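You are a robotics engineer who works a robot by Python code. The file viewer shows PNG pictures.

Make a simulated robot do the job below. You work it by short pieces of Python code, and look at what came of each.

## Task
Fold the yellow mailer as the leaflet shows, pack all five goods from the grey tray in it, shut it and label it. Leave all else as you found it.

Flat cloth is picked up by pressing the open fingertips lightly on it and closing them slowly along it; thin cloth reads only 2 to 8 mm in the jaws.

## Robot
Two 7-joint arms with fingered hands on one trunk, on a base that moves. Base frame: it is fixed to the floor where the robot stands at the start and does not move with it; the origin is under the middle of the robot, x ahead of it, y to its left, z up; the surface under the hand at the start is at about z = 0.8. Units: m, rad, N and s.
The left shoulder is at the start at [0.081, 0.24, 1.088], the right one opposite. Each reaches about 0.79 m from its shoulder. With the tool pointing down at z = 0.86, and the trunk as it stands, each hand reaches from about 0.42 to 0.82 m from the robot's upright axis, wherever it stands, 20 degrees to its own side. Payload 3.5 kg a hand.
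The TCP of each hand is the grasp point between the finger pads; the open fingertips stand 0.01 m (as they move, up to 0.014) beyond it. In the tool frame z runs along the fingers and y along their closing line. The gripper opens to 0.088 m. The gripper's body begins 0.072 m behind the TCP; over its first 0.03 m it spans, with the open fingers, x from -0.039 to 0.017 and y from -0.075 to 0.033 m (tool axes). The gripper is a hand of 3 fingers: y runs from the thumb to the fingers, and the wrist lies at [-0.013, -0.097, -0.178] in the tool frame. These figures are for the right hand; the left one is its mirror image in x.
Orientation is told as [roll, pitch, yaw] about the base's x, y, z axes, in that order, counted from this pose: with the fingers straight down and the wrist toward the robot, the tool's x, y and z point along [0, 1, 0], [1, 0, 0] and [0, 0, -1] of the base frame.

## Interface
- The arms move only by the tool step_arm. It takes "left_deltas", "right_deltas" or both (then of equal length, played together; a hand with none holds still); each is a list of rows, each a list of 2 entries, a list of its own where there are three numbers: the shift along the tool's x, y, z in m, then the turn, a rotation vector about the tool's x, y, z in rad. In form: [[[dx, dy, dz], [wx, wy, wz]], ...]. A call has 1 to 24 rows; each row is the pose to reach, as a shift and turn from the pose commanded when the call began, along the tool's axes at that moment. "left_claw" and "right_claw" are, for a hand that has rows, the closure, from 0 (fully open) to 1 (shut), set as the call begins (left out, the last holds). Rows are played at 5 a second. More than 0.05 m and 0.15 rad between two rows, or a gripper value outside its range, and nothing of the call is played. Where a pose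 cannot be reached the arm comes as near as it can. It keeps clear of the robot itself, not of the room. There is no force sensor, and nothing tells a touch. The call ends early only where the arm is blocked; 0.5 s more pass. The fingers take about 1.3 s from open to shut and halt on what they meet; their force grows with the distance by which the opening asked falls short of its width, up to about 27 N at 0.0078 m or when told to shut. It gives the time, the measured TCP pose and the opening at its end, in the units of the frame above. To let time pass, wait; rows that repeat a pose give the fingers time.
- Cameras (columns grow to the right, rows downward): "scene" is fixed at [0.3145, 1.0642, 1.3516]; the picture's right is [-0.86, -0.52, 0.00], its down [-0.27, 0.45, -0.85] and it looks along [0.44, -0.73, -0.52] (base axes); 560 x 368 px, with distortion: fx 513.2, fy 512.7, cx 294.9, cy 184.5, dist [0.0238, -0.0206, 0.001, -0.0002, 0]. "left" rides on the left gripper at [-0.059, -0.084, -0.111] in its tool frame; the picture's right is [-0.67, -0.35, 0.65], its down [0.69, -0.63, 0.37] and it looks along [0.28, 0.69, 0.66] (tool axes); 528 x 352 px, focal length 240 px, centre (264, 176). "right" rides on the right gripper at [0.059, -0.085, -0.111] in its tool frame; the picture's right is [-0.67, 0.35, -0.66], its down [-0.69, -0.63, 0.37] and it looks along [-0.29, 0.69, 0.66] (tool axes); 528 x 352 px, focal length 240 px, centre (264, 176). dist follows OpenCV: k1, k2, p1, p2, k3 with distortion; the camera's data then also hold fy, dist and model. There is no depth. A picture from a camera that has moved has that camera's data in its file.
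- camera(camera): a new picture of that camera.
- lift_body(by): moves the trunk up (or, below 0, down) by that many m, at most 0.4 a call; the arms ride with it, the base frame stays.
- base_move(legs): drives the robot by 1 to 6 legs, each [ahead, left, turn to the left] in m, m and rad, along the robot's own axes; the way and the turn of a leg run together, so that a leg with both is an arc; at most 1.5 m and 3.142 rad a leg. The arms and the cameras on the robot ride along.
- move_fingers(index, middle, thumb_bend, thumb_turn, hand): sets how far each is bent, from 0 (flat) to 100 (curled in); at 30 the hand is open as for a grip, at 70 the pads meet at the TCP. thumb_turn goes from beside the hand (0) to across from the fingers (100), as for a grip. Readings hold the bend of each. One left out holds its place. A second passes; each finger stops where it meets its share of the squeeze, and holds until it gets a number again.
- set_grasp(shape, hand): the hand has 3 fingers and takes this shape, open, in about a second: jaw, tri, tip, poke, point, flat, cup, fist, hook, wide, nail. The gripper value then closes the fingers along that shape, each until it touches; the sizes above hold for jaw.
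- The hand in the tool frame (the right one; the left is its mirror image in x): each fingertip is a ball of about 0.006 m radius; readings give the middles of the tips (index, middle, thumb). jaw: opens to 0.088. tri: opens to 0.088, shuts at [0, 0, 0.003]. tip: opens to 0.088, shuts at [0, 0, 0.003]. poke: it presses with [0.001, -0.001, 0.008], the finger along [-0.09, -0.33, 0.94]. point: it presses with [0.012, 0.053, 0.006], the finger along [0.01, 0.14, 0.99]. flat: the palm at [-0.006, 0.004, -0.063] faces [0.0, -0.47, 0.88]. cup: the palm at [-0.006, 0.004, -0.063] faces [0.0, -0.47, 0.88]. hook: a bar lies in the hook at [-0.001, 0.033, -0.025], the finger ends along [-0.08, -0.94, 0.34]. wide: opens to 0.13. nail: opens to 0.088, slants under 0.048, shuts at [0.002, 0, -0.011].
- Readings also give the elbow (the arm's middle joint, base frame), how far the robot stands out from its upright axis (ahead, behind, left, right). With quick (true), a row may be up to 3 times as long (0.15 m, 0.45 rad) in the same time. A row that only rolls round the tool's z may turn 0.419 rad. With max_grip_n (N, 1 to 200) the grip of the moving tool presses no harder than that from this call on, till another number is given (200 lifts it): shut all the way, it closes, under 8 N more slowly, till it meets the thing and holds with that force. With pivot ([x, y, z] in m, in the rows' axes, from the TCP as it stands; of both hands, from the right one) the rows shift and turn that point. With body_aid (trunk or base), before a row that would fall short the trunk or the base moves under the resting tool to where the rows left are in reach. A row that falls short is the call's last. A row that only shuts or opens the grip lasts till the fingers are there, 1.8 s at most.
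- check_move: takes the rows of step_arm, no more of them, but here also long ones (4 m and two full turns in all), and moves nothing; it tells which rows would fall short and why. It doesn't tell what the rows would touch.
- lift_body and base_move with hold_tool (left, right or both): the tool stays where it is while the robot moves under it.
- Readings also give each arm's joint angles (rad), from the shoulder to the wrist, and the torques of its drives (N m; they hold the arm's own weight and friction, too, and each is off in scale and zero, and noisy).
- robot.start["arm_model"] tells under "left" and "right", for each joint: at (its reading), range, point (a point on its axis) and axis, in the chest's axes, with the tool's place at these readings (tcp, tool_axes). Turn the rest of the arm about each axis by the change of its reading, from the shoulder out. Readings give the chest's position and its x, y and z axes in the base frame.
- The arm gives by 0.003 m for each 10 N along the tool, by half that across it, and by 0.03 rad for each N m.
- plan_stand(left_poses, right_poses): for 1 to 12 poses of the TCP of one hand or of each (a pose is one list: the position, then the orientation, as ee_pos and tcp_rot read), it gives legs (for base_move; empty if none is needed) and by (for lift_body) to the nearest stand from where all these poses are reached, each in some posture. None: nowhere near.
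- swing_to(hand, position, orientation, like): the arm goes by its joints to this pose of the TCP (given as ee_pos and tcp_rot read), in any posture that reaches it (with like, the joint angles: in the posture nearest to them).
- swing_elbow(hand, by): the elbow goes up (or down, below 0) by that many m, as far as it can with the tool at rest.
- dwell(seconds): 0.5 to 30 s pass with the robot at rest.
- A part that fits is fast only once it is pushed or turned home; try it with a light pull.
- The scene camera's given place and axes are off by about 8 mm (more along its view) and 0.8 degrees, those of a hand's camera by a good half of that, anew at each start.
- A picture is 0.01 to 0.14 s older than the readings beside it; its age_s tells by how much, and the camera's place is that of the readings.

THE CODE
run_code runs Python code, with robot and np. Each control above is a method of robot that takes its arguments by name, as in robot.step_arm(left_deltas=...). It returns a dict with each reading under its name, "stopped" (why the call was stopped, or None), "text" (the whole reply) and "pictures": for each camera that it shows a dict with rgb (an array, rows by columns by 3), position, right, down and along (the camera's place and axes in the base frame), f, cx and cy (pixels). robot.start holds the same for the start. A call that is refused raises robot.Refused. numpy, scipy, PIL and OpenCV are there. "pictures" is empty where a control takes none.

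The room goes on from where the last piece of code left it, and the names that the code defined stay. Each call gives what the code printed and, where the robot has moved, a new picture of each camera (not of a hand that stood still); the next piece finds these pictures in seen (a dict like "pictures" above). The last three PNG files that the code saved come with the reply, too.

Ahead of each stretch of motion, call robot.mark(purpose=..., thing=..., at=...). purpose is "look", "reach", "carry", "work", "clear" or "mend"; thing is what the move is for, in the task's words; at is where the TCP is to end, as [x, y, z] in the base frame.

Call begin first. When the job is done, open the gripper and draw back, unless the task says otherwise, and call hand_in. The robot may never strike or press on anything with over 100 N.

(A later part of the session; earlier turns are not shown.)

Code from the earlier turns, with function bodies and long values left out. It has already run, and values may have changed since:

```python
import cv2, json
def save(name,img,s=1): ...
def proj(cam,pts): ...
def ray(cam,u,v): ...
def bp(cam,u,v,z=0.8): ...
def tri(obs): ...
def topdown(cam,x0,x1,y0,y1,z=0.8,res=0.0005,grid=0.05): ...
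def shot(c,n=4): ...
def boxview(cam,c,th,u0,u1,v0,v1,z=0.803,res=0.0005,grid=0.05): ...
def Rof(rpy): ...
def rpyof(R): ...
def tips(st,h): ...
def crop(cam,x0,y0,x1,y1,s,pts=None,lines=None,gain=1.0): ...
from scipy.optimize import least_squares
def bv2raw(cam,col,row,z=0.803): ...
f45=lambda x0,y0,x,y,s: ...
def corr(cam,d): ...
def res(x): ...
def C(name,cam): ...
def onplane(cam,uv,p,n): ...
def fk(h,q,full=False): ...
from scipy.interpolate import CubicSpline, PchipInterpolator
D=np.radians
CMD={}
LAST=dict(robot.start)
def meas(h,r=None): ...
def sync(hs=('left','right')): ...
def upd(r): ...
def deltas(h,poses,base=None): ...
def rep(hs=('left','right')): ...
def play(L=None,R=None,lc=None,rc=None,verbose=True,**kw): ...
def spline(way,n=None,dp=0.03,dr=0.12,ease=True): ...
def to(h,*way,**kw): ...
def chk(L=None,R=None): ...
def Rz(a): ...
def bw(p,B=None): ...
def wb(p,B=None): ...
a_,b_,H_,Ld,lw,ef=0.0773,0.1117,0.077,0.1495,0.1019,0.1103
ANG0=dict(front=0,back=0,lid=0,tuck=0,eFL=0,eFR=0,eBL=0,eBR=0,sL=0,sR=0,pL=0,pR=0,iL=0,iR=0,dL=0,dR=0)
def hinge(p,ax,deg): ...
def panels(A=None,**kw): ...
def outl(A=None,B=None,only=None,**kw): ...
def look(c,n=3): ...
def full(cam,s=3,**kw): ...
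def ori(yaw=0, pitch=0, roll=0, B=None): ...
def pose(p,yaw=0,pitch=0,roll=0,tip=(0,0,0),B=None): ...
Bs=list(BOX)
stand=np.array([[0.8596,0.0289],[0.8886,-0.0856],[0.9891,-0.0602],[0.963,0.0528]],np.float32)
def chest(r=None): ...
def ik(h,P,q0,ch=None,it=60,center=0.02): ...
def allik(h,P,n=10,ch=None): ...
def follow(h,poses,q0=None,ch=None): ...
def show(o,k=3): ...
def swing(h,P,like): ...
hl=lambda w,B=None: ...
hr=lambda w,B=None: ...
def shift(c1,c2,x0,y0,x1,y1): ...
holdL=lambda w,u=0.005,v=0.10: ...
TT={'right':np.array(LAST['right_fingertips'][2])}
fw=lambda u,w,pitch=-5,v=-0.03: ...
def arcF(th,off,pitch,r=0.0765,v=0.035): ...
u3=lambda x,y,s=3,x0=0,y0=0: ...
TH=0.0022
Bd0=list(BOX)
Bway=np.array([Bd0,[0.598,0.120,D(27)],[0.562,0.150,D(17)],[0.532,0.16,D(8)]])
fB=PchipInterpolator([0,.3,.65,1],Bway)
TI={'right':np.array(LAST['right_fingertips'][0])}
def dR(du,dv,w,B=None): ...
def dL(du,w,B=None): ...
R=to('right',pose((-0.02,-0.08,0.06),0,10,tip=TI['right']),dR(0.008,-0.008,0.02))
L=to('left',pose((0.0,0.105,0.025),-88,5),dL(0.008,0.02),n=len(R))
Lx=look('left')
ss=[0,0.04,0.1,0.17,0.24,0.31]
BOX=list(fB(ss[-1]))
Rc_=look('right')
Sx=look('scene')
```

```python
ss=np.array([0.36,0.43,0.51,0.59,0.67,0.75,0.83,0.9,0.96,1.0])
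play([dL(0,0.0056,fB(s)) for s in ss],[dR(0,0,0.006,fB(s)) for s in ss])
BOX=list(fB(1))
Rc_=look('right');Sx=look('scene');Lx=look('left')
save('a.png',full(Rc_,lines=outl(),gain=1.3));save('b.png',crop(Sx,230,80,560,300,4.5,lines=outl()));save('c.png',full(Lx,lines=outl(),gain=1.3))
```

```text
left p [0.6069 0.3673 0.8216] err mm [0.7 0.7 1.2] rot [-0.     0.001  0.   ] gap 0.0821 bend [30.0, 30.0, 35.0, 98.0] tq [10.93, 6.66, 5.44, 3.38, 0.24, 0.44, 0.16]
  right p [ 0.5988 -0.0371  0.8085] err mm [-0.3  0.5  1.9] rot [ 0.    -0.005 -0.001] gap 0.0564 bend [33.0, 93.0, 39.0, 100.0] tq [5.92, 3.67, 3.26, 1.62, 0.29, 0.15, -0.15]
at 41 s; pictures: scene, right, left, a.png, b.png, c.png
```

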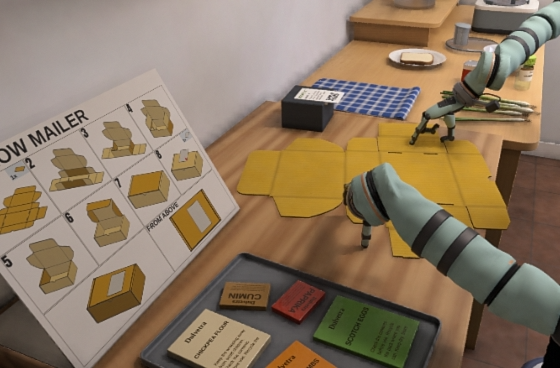

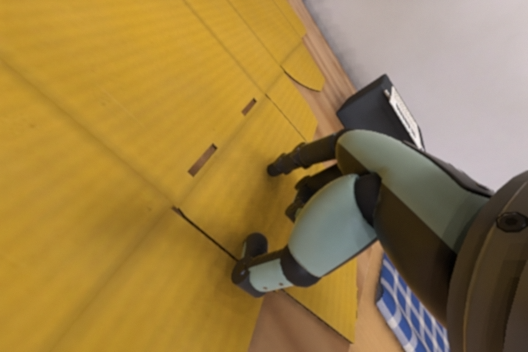

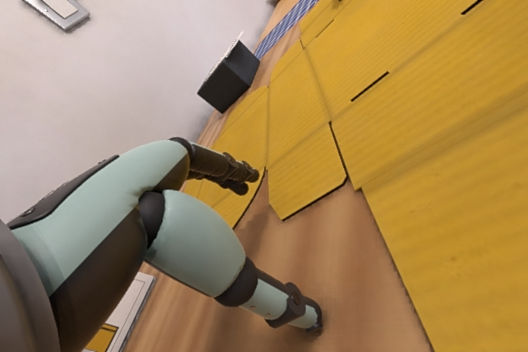

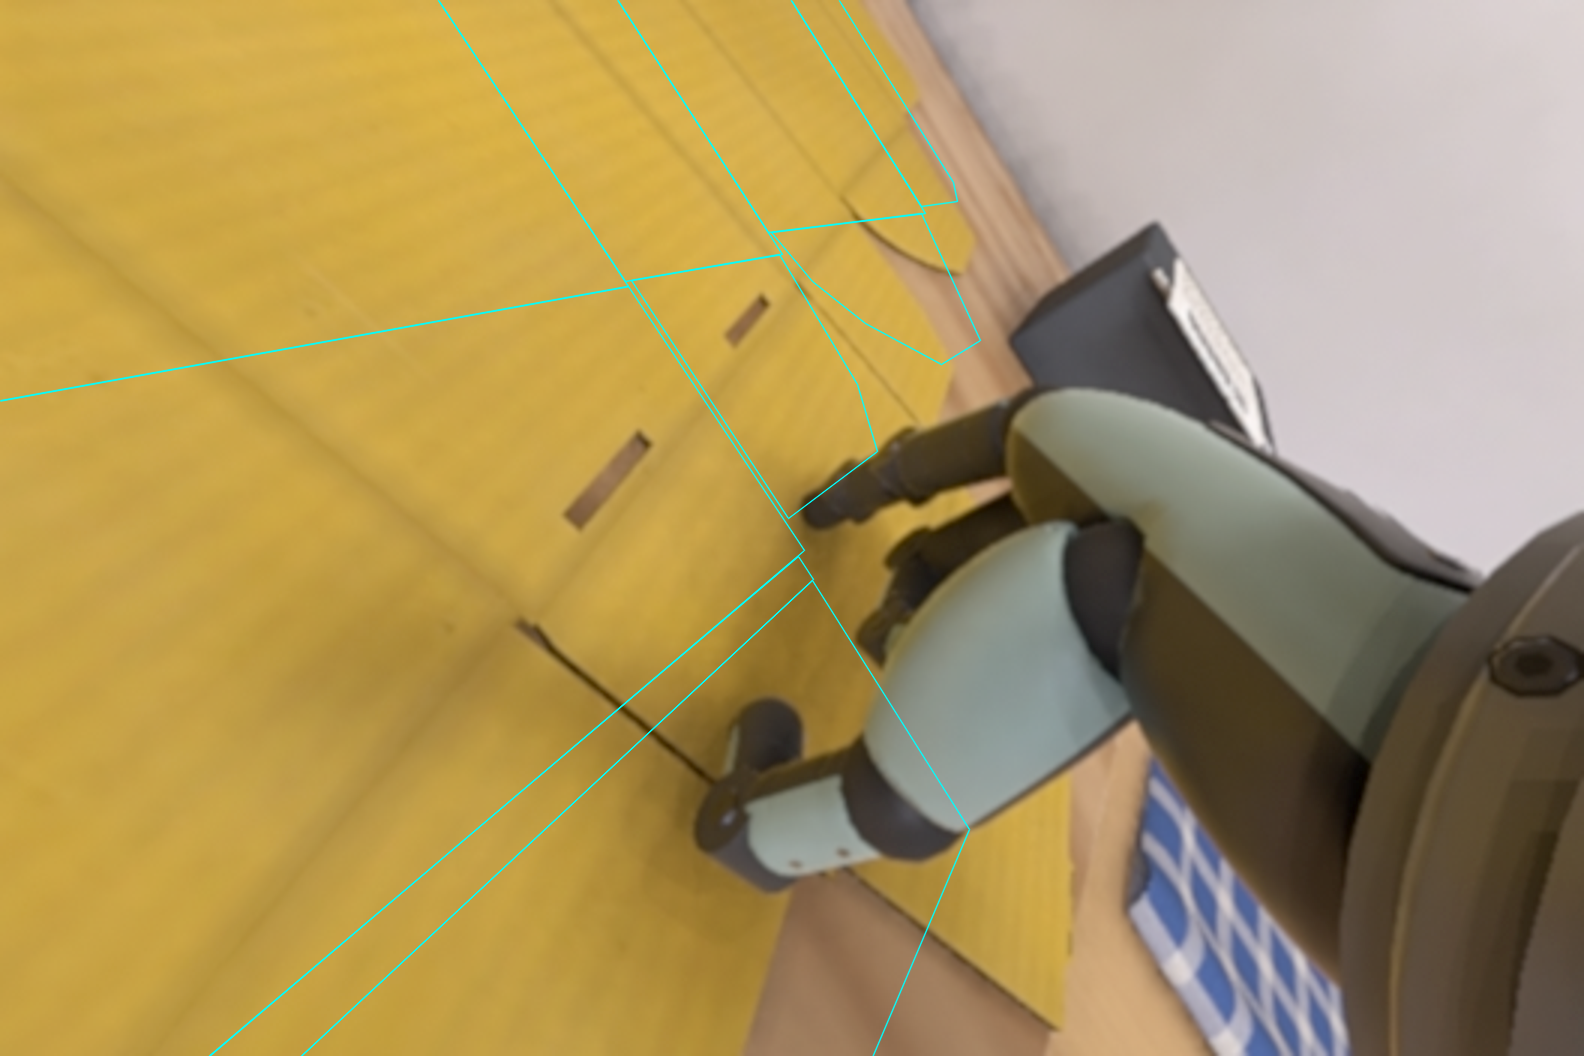

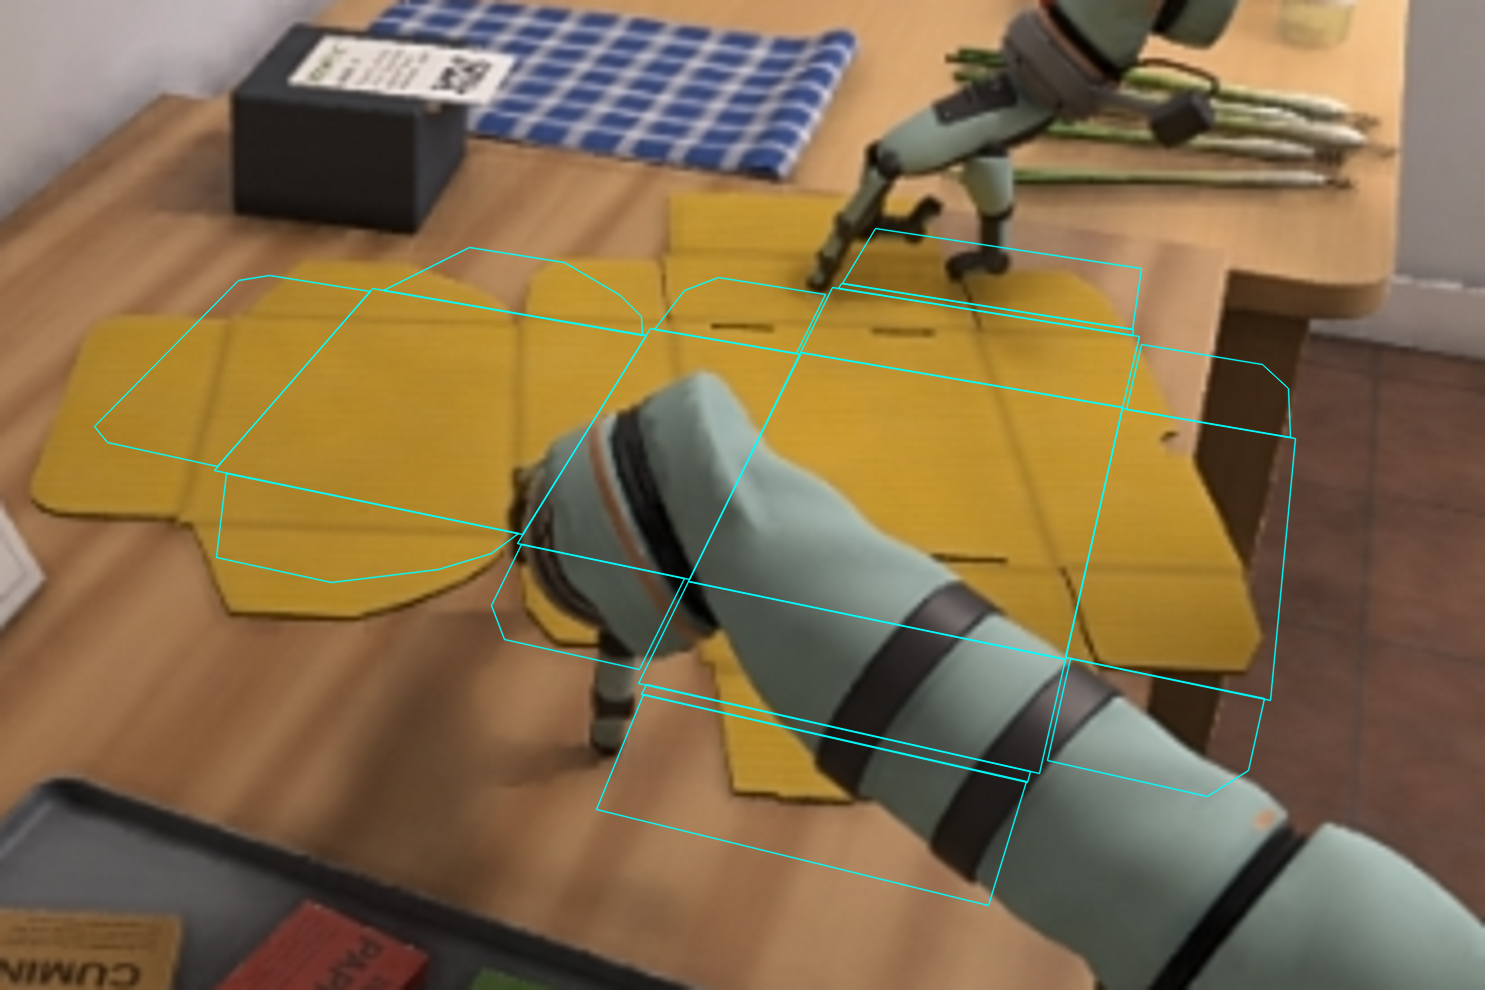

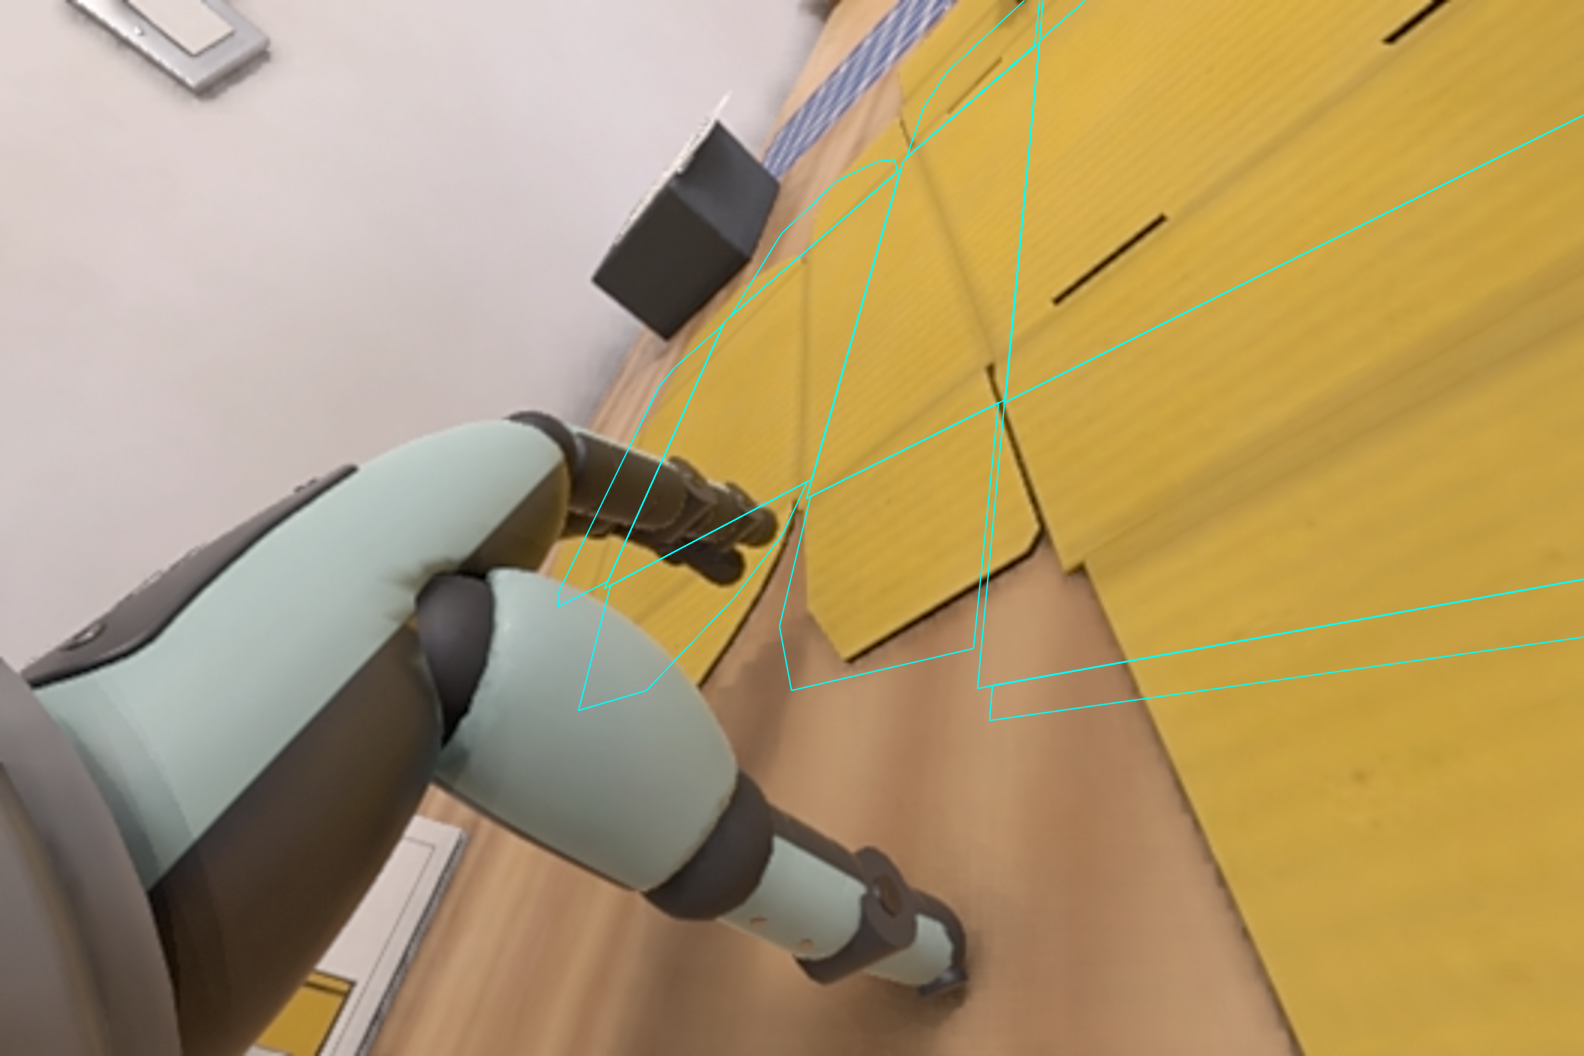

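```python
def feat(n,A=None):
    if isinstance(n,tuple): return panels(A)[n[0]][n[1]]
    s=1 if n[-1]=='L' else -1
    u={'B2':0.0561,'B1':0.0248,'F1':-0.0248,'F2':-0.0561,'cB':a_,'cF':-a_}[n[:2]]
    return np.array([u,s*(b_ if n[0]=='c' else 0.1066),TH])
def fit(obs,free=(),A=None,movebox=True,B=None):
    A={**ANG0,**(A or {})};B=list(BOX if B is None else B)
    def un(x):
        Bx=list(x[:3]) if movebox else B;AA={**A,**dict(zip(free,x[3:]))};return Bx,AA
    def f(x):
        Bx,AA=un(x)
        return np.r_[np.concatenate([proj(c,bw(feat(n,AA),Bx))[0]-uv for c,n,uv in obs]),(x[:3]-B)*1.0]
    s=least_squares(f,np.r_[B,[A[k] for k in free]],x_scale=np.r_[.01,.01,.05,[5]*len(free)]);Bx,AA=un(s.x)
    print('box',np.round(Bx[:2],4),round(np.degrees(Bx[2]),1),{k:round(AA[k],1) for k in free},'res',np.round(s.fun[:-3],1))
    return Bx,AA
BOX,_=fit([(Rc_,'B2R',u3(766,298)),(Rc_,'B1R',u3(731,342)),(Rc_,'F1R',u3(645,437)),(Rc_,'F2R',u3(572,522)),(Lx,'B2L',u3(1054,301)),(Lx,'B1L',u3(1165,214)),(Lx,'F1L',u3(1386,40)),(Sx,'F2L',u3(1006,560,4.5,230,80)),(Sx,'B2R',u3(711,326,4.5,230,80))])
edge=lambda y:0.441-0.138*y
for v in (0.16,0.11,0.08,0.05,0.02,0,-0.05):
    p=bw((-0.152,v,0));print(v,p,round((edge(p[1])-p[0])*0.99,4))
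save('b.png',crop(Sx,230,80,560,300,4.5,lines=outl()+[np.array([[edge(-0.13),-0.13,0.8],[edge(0.55),0.55,0.8]])]))
```

```text
box [0.5804 0.1277] 25.7 {} res [-0.6 -0.1 -1.5 -0.1  0.   0.  -0.   0.1 -0.1 -0.4 -0.4 -0.6 -0.6 -0.7 -1.3 -0.2 -1.4 -0. ]
0.16 [0.374  0.2059 0.8   ] 0.0382
0.11 [0.3957 0.1608 0.8   ] 0.0228
0.08 [0.4088 0.1338 0.8   ] 0.0136
0.05 [0.4218 0.1068 0.8   ] 0.0045
0.02 [0.4348 0.0797 0.8   ] -0.0047
0 [0.4435 0.0617 0.8   ] -0.0109
-0.05 [0.4651 0.0167 0.8   ] -0.0262
at 41 s; pictures: b.png
```

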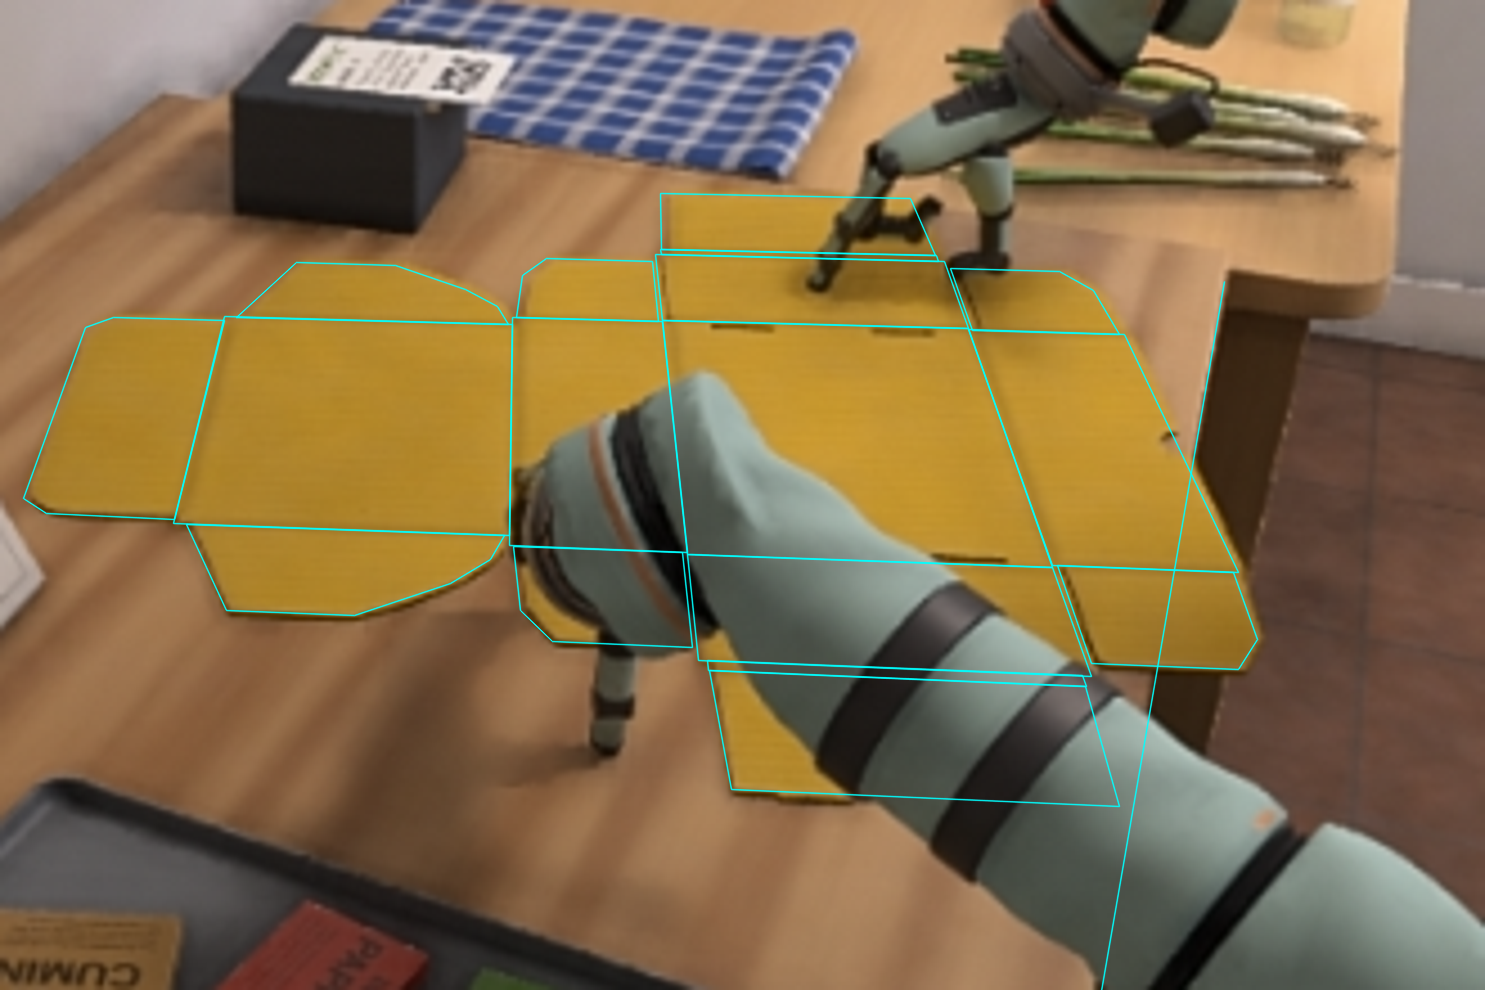

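```python
BOX=[BOX[0]-0.0007,BOX[1]-0.0003,BOX[2]]
robot.mark(purpose='reach',thing='front wall of the mailer',at=list(bw((-0.125,0.095,-0.02))))
TT['right']=np.array([0.0015,-0.022,-0.011])
def thF(th,v,pitch,r=0.069,o=0.0075,yaw=10):
    t=D(th);return pose((-a_-r*np.cos(t)-o*np.sin(t),v,0.0012+r*np.sin(t)-o*np.cos(t)),yaw,pitch,tip=TT['right'])
pR=wb(CMD['right'][0]);pL=wb(CMD['left'][0])
R1_=to('right',pose(pR+[-0.03,0.02,0.035],0,5),pose((-0.16,0.04,0.04),8,5,tip=TT['right']))
L1_=to('left',pose(pL+[-0.01,-0.005,0.012],-78,10),holdL(0.024,0.025,0.125),holdL(0.0092,0.025,0.125),n=len(R1_))
R2_=spline([R1_[-1],pose((-0.168,0.088,0.012),10,8,tip=TT['right']),pose((-0.166,0.095,-0.009),10,10,tip=TT['right']),thF(-2,0.095,10)],dp=0.014)
R3_=[thF(t,v,p,r) for t,v,p,r in zip(np.linspace(5,115,12),[0.095,0.095,0.095,0.09,0.08,0.065,0.05,0.035,0.02,0.012,0.01,0.01],np.linspace(10,28,12),np.linspace(0.069,0.064,12))]
r=chk(L1_,R1_+R2_+R3_)
show(follow('right',R1_+R2_+R3_))
```

```text
every row is in reach
left fingertips at the last pose, as now bent (base frame): [[0.565, 0.205, 0.809], [0.578, 0.211, 0.807], [0.526, 0.296, 0.808]]
right fingertips at the last pose, as now bent (base frame): [[0.576, 0.156, 0.883], [0.531, 0.108, 0.897], [0.523, 0.112, 0.862]]
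   0 [ 1.28  1.28 -1.33  2.12  0.98 -1.06  1.46] e0.000 m0.39 [ 0.39 -0.35  1.08]
   3 [ 1.21  1.29 -1.24  2.32  0.96 -1.22  1.58] e0.000 m0.19 [ 0.38 -0.36  1.07]
   6 [ 1.15  1.09 -1.19  2.43  0.97 -1.52  1.73] e0.000 m0.09 [ 0.4  -0.32  1.03]
   9 [ 1.14  0.76 -1.2   2.4   1.01 -1.85  1.89] e0.000 m0.12 [ 0.43 -0.24  0.97]
   12 [ 1.06  0.62 -1.21  2.37  0.93 -1.96  1.9 ] e0.000 m0.14 [ 0.42 -0.21  0.93]
   15 [ 0.94  0.54 -1.23  2.31  0.74 -1.9   1.8 ] e0.000 m0.21 [ 0.39 -0.2   0.9 ]
   18 [ 0.89  0.5  -1.17  2.22  0.66 -1.82  1.67] e0.000 m0.29 [ 0.38 -0.2   0.88]
   21 [ 0.85  0.46 -1.08  2.28  0.67 -1.9   1.63] e0.000 m0.23 [ 0.37 -0.19  0.87]
   24 [ 0.84  0.54 -0.97  2.33  0.65 -1.8   1.52] e0.000 m0.18 [ 0.37 -0.22  0.88]
   27 [ 0.82  0.67 -0.85  2.31  0.6  -1.55  1.37] e0.000 m0.21 [ 0.37 -0.26  0.9 ]
   30 [ 0.8   0.67 -0.83  2.21  0.47 -1.35  1.28] e0.000 m0.31 [ 0.37 -0.26  0.89]
at 41 s; pictures: scene
```

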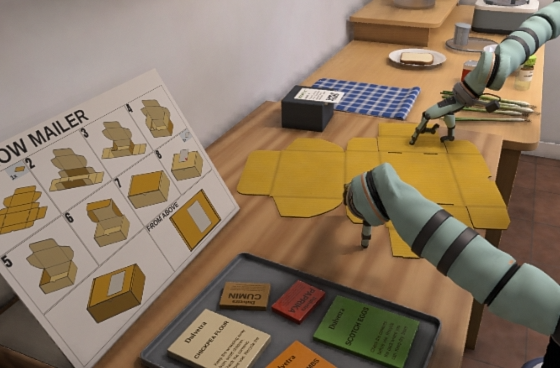

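```python
play(L1_,R1_)
r=upd(robot.move_fingers(index=95,hand='right'));print(LAST['right_bend'])
R2_=to('right',pose((-0.169,0.088,0.014),10,14,tip=TT['right']),pose((-0.167,0.095,-0.008),10,18,tip=TT['right']),dp=0.014)
play(R=R2_);print(wb(tips(LAST,'right')),LAST['right_elbow'],LAST['right_joint angles'])
Rc_=look('right');save('a.png',full(Rc_,lines=outl(),gain=1.3))
```

```text
left p [0.5475 0.2517 0.8118] err mm [-0.5  0.9  2.6] rot [-0.005 -0.005  0.   ] gap 0.082 bend [30.0, 30.0, 35.0, 97.0] tq [9.44, 4.11, 4.61, 1.9, 0.0, 0.08, 0.07]
  right p [0.436  0.1071 0.8285] err mm [-2.1  1.7 -2.5] rot [-0.005 -0.    -0.003] gap 0.0536 bend [34.0, 93.0, 40.0, 100.0] tq [5.84, 2.37, 3.7, 2.74, -0.23, 0.04, -0.12]
[77.0, 93.0, 47.0, 100.0]
  right p [0.4073 0.1551 0.7878] err mm [-1.4  1.6 -0.5] rot [-0.002  0.003 -0.001] gap 0.0162 bend [94.0, 93.0, 46.0, 100.0] tq [5.88, 1.45, 3.36, 4.44, -0.2, 0.01, -0.12]
[[-0.1662  0.0995  0.0226]
 [-0.1566  0.0903  0.0249]
 [-0.1671  0.0972 -0.0085]] [0.4319, -0.1879, 0.9582] [1.218, 0.586, -1.595, 2.323, 0.55, -1.854, 2.178]
at 47 s; pictures: scene, right, left, a.png
```

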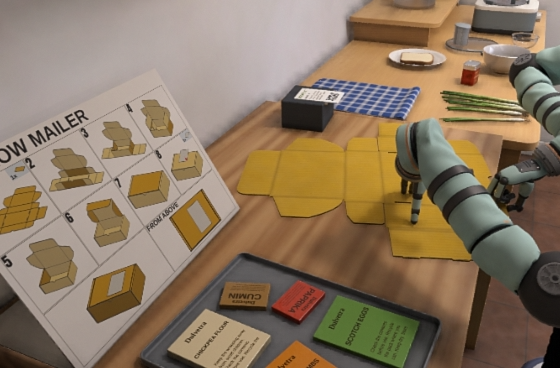

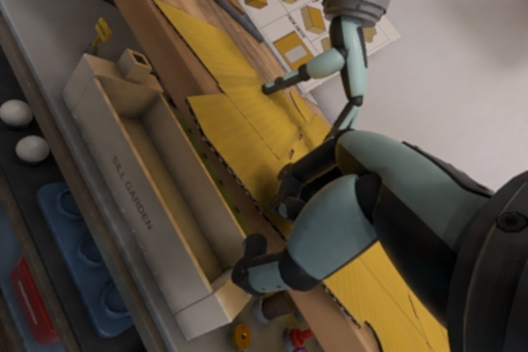

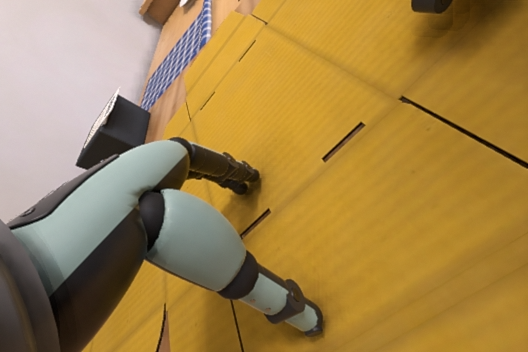

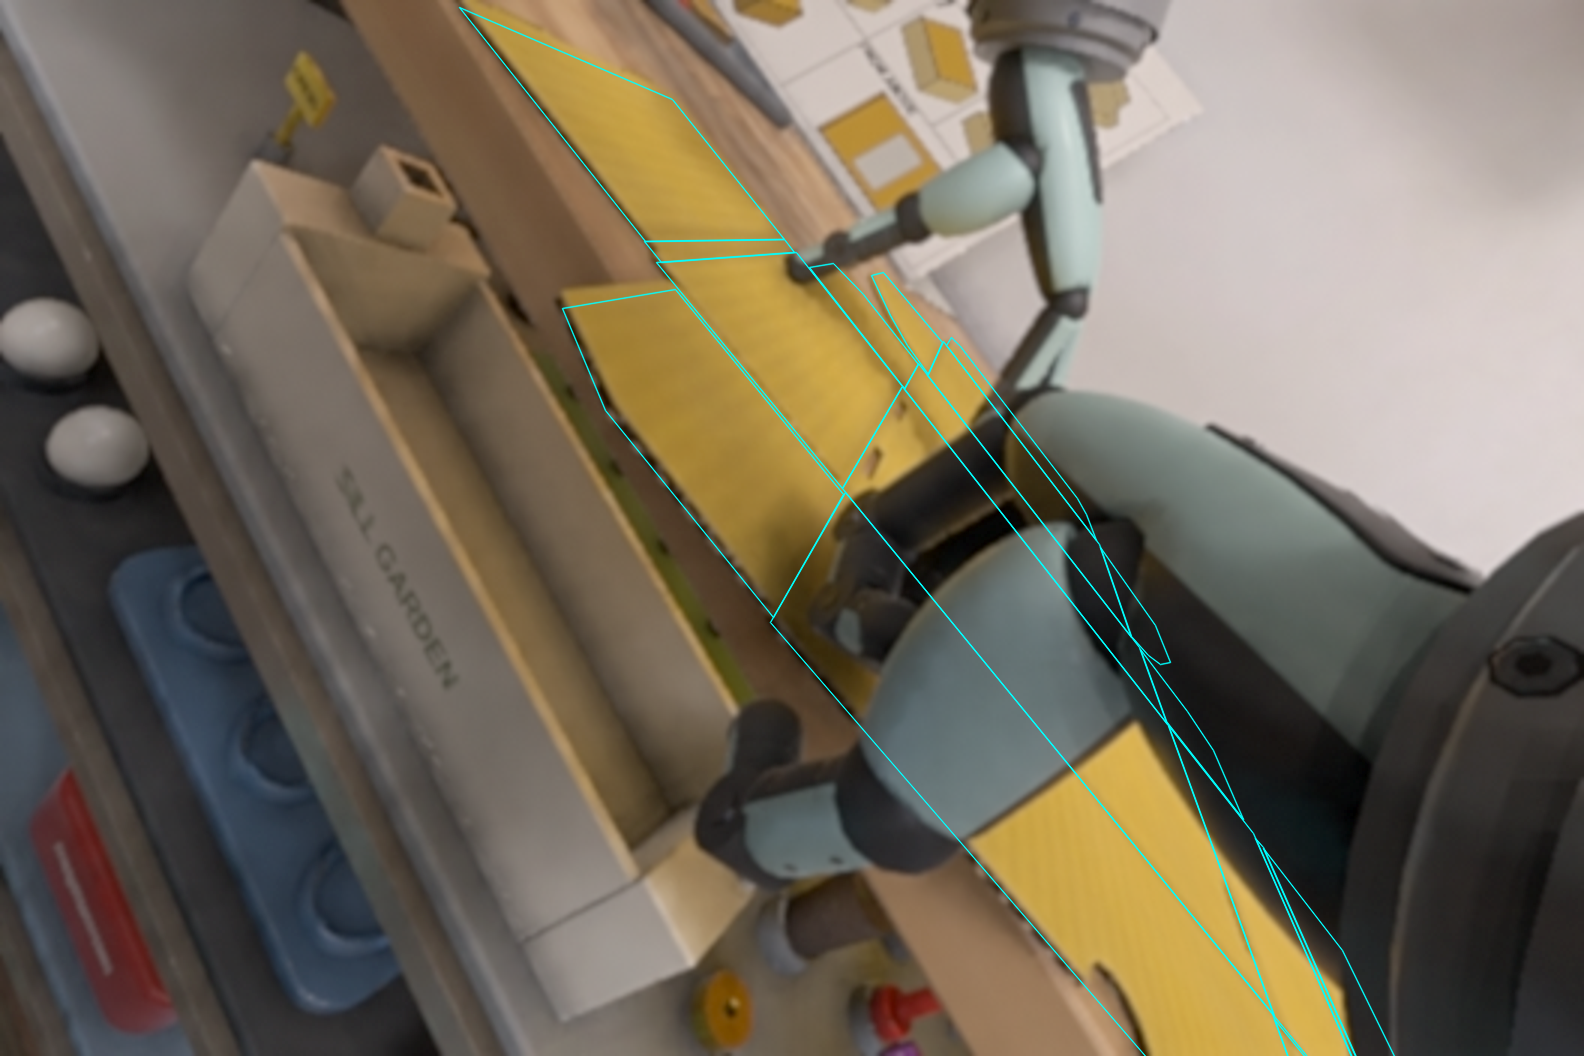

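```python
ths=np.linspace(3,113,12)
R3_=[pose((-0.156,0.095,-0.008),10,18,tip=TT['right']),thF(-1,0.094,18,0.0675)]+[thF(t,v,p,r) for t,v,p,r in zip(ths,[0.094,0.094,0.094,0.09,0.08,0.068,0.055,0.043,0.033,0.028,0.026,0.026],np.linspace(18,28,12),np.linspace(0.0675,0.063,12))]
robot.mark(purpose='work',thing='front wall of the mailer',at=list(R3_[-1][0]))
play(R=R3_[:7]);print(wb(tips(LAST,'right')))
Rc_=look('right');Lx=look('left');save('a.png',full(Rc_,lines=outl(front=ths[4]),gain=1.3));save('b.png',full(Lx,lines=outl(front=ths[4]),gain=1.3))
```

```text
right p [0.4454 0.1586 0.8374] err mm [-2.7  2.7 -1.1] rot [-0.003 -0.002 -0.001] gap 0.0189 bend [95.0, 93.0, 44.0, 100.0] tq [7.93, 2.87, 5.69, 2.68, -1.05, -0.56, -0.12]
[[-0.1322  0.0859  0.0713]
 [-0.1232  0.0766  0.0734]
 [-0.1341  0.0848  0.0375]]
at 50 s; pictures: scene, right, left, a.png, b.png
```

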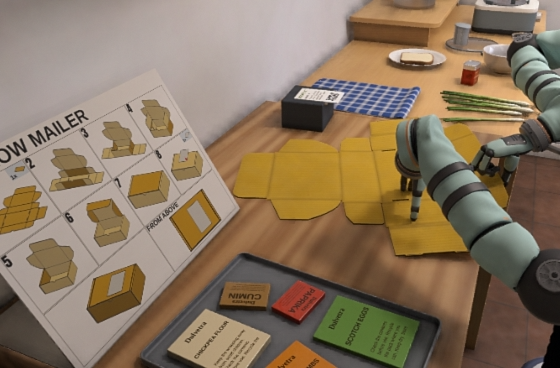

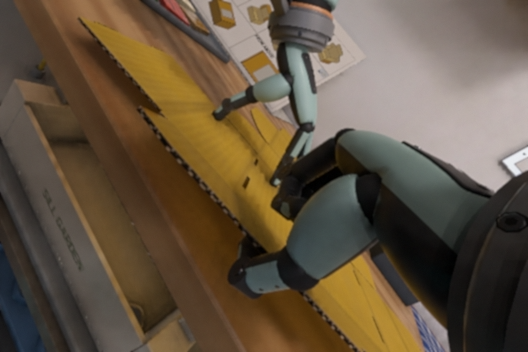

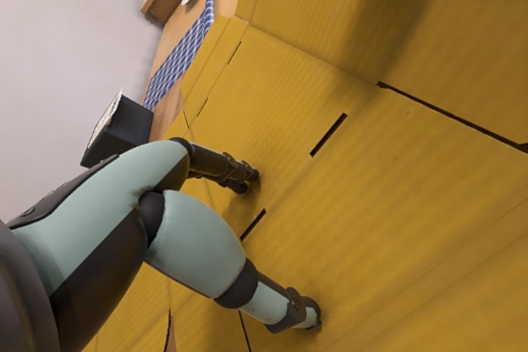

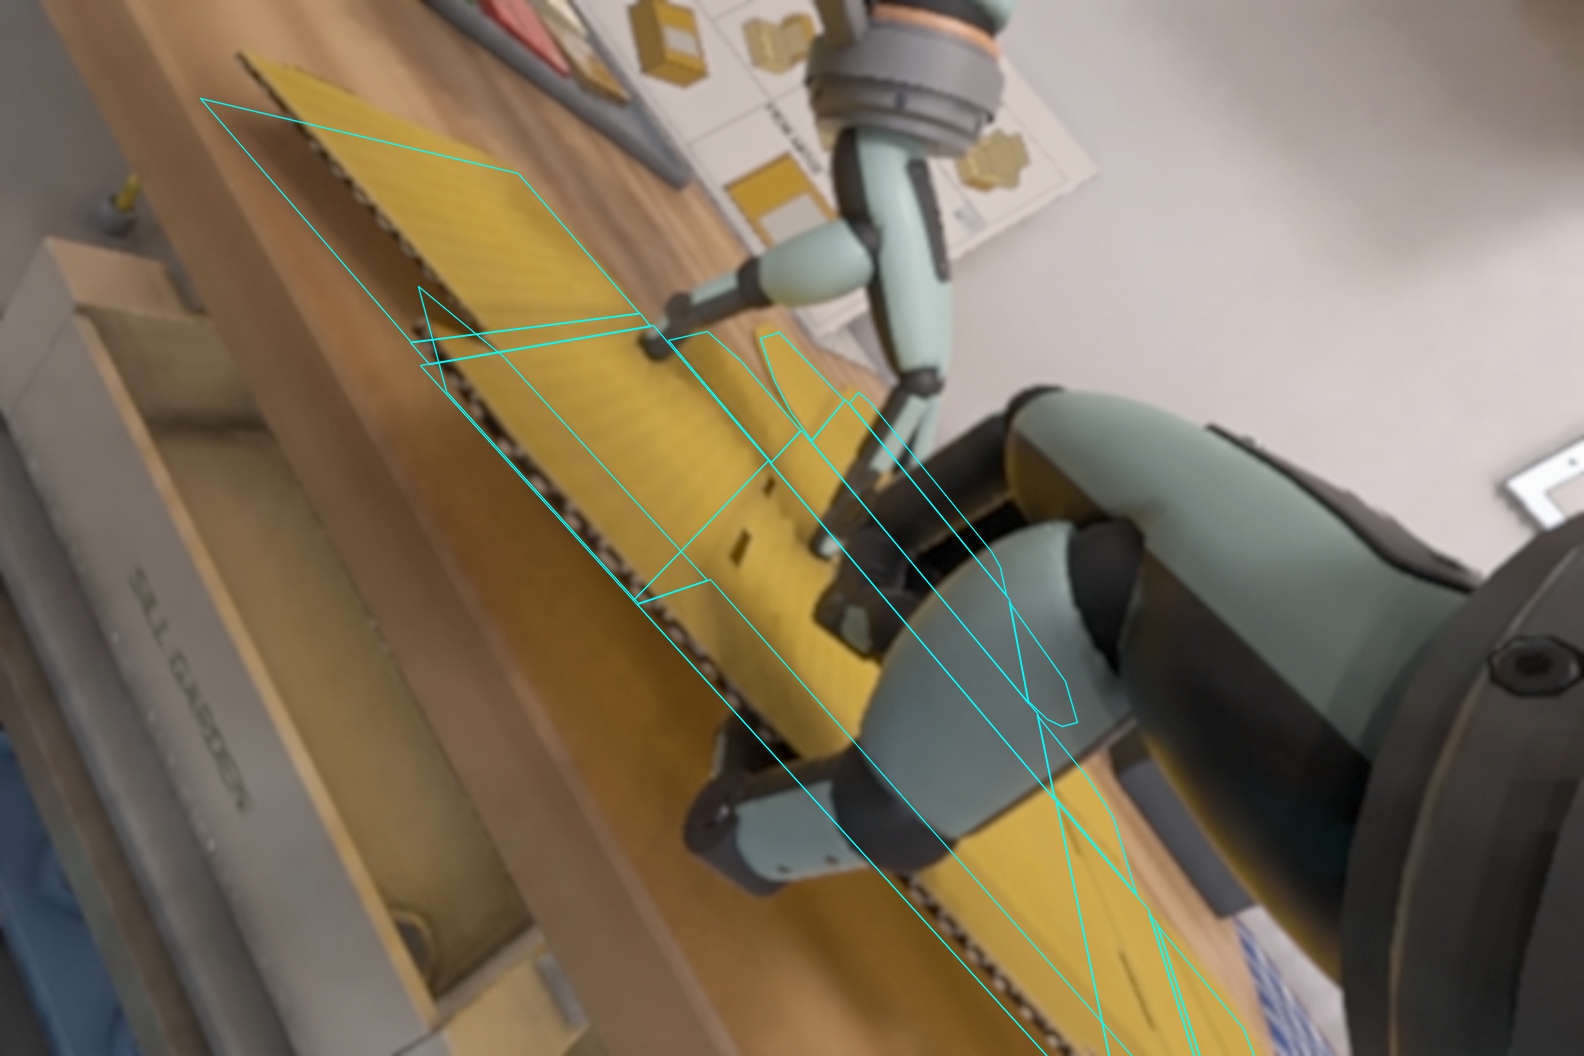

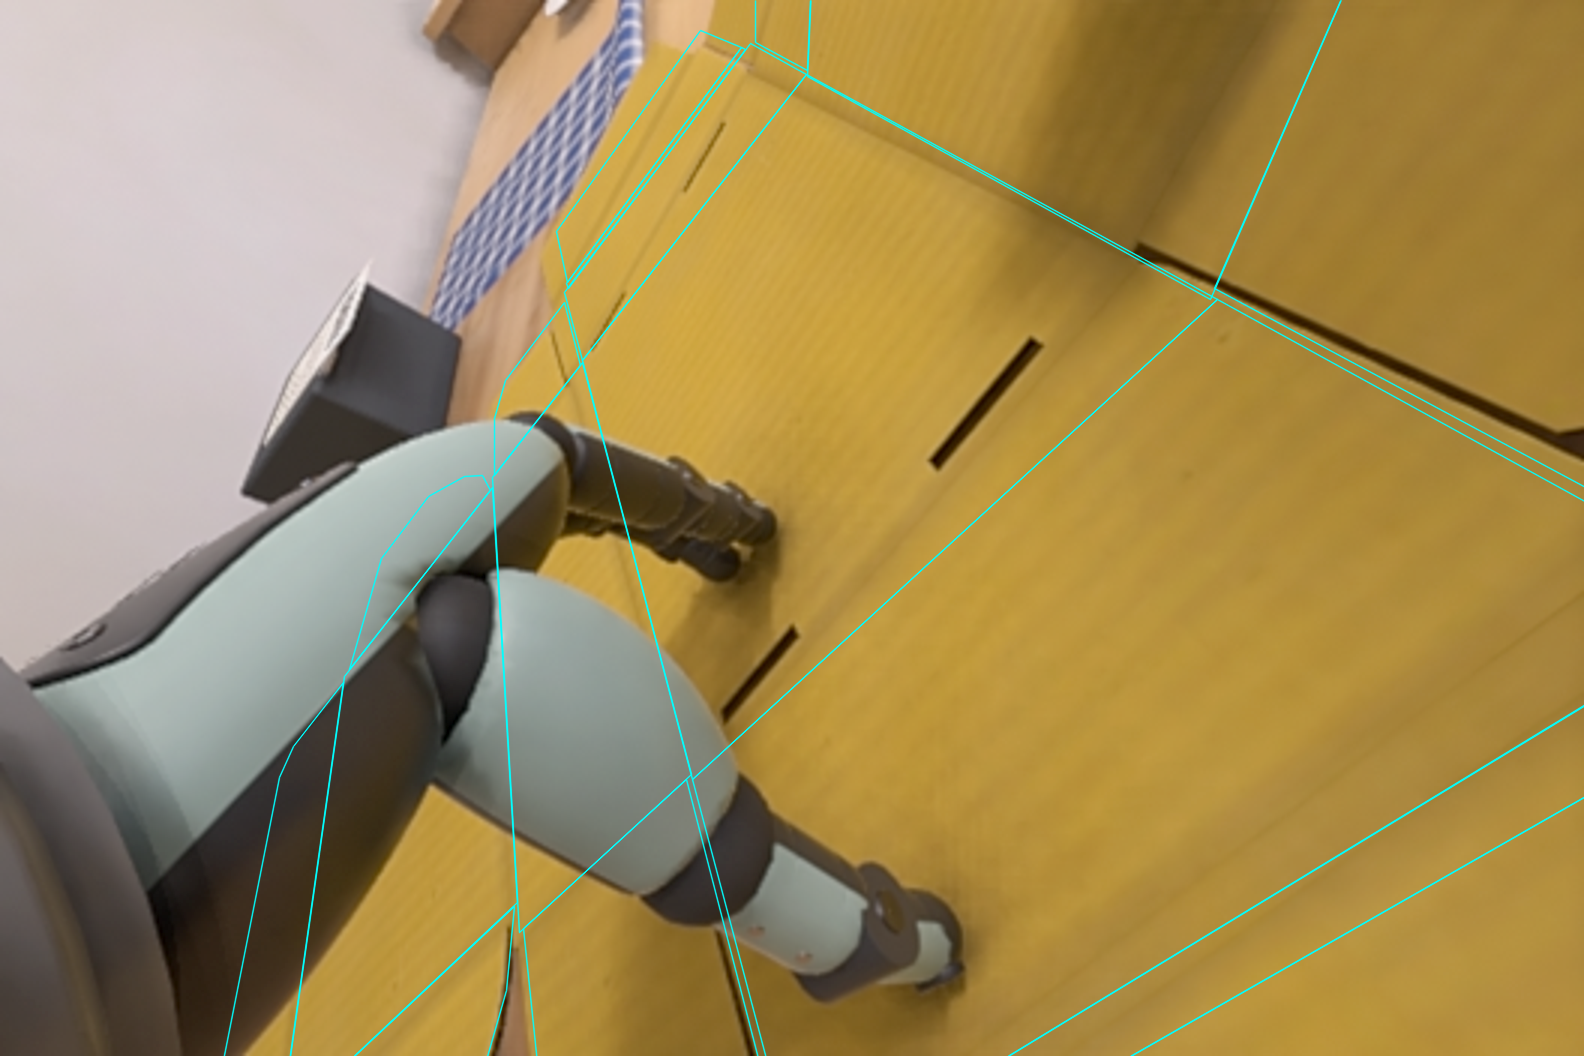

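```python
ANG0.update(tilt=0,lean=0)
_panels=panels
def tiltT(A):
    T=hinge((a_,0),(0,1,0),A['tilt'])
    s=np.sign(A['lean']) or 1
    return hinge((0,-s*b_),(1,0,0),A['lean'])@T
def panels(A=None,**kw):
    A={**ANG0,**(A or {}),**kw};P=_panels(A);T=tiltT(A)
    P['front'][2:]=P['front'][[1,0]]+(P['front'][2:]-P['front'][[1,0]])*0.0752/H_
    return {n:p@T[:3,:3].T+T[:3,3] for n,p in P.items()}
_feat=feat
def feat(n,A=None):
    if isinstance(n,tuple): return panels(A)[n[0]][n[1]]
    T=tiltT({**ANG0,**(A or {})});return T[:3,:3]@_feat(n,A)+T[:3,3]
Sx=look('scene')
B2,A2=fit([(Lx,'F2L',u3(1036,341)),(Lx,'F1L',u3(935,465)),(Lx,'B1L',u3(796,630)),(Lx,'F2R',u3(724,123)),(Lx,'F1R',u3(685,191)),(Lx,'B1R',u3(624,293)),(Lx,'cFL',u3(1138,250)),
 (Rc_,'F2L',u3(735,563)),(Rc_,'F1L',u3(746,533)),(Rc_,('iL',2),u3(243,52)),(Rc_,('eFL',2),u3(422,318))],free=('tilt','front','sL'),A=dict(tilt=8,front=25))
A2['back']=A2['tilt']
save('a.png',full(Rc_,lines=outl(A2,B2),gain=1.3));save('b.png',crop(Sx,230,80,560,300,4.5,lines=outl(A2,B2)))
rep();print(LAST['left_fingertips'],wb(tips(LAST,'left')))
```

```text
box [0.5888 0.129 ] 28.2 {'tilt': np.float64(6.7), 'front': np.float64(17.0), 'sL': np.float64(0.5)} res [ 1.1 -1.  -0.  -0.3  0.3  0.4 -0.8 -0.7 -1.3 -0.  -0.4 -0.2  0.4  0.1 -2.2 -1.1 -0.6 -1.4  1.3  1.   0.6  0.7]
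  left p [0.5484 0.2526 0.8157] err mm [0.4 1.8 6.5] rot [-0.001 -0.006  0.003] gap 0.0792 bend [30.0, 29.0, 38.0, 98.0] tq [4.33, 4.27, -0.38, 0.26, 0.12, -1.25, 0.05]
  right p [0.4454 0.1586 0.8374] err mm [-2.7  2.7 -1.1] rot [-0.003 -0.002 -0.001] gap 0.0189 bend [95.0, 93.0, 44.0, 100.0] tq [7.93, 2.87, 5.69, 2.68, -1.05, -0.56, -0.12]
[[-0.0051, 0.0499, 0.0025], [0.0119, 0.051, 0.0031], [-0.0001, -0.0482, -0.0001]] [[0.0212 0.0765 0.0142]
 [0.0382 0.0754 0.0137]
 [0.0259 0.1746 0.0148]]
at 53 s; pictures: a.png, b.png
```

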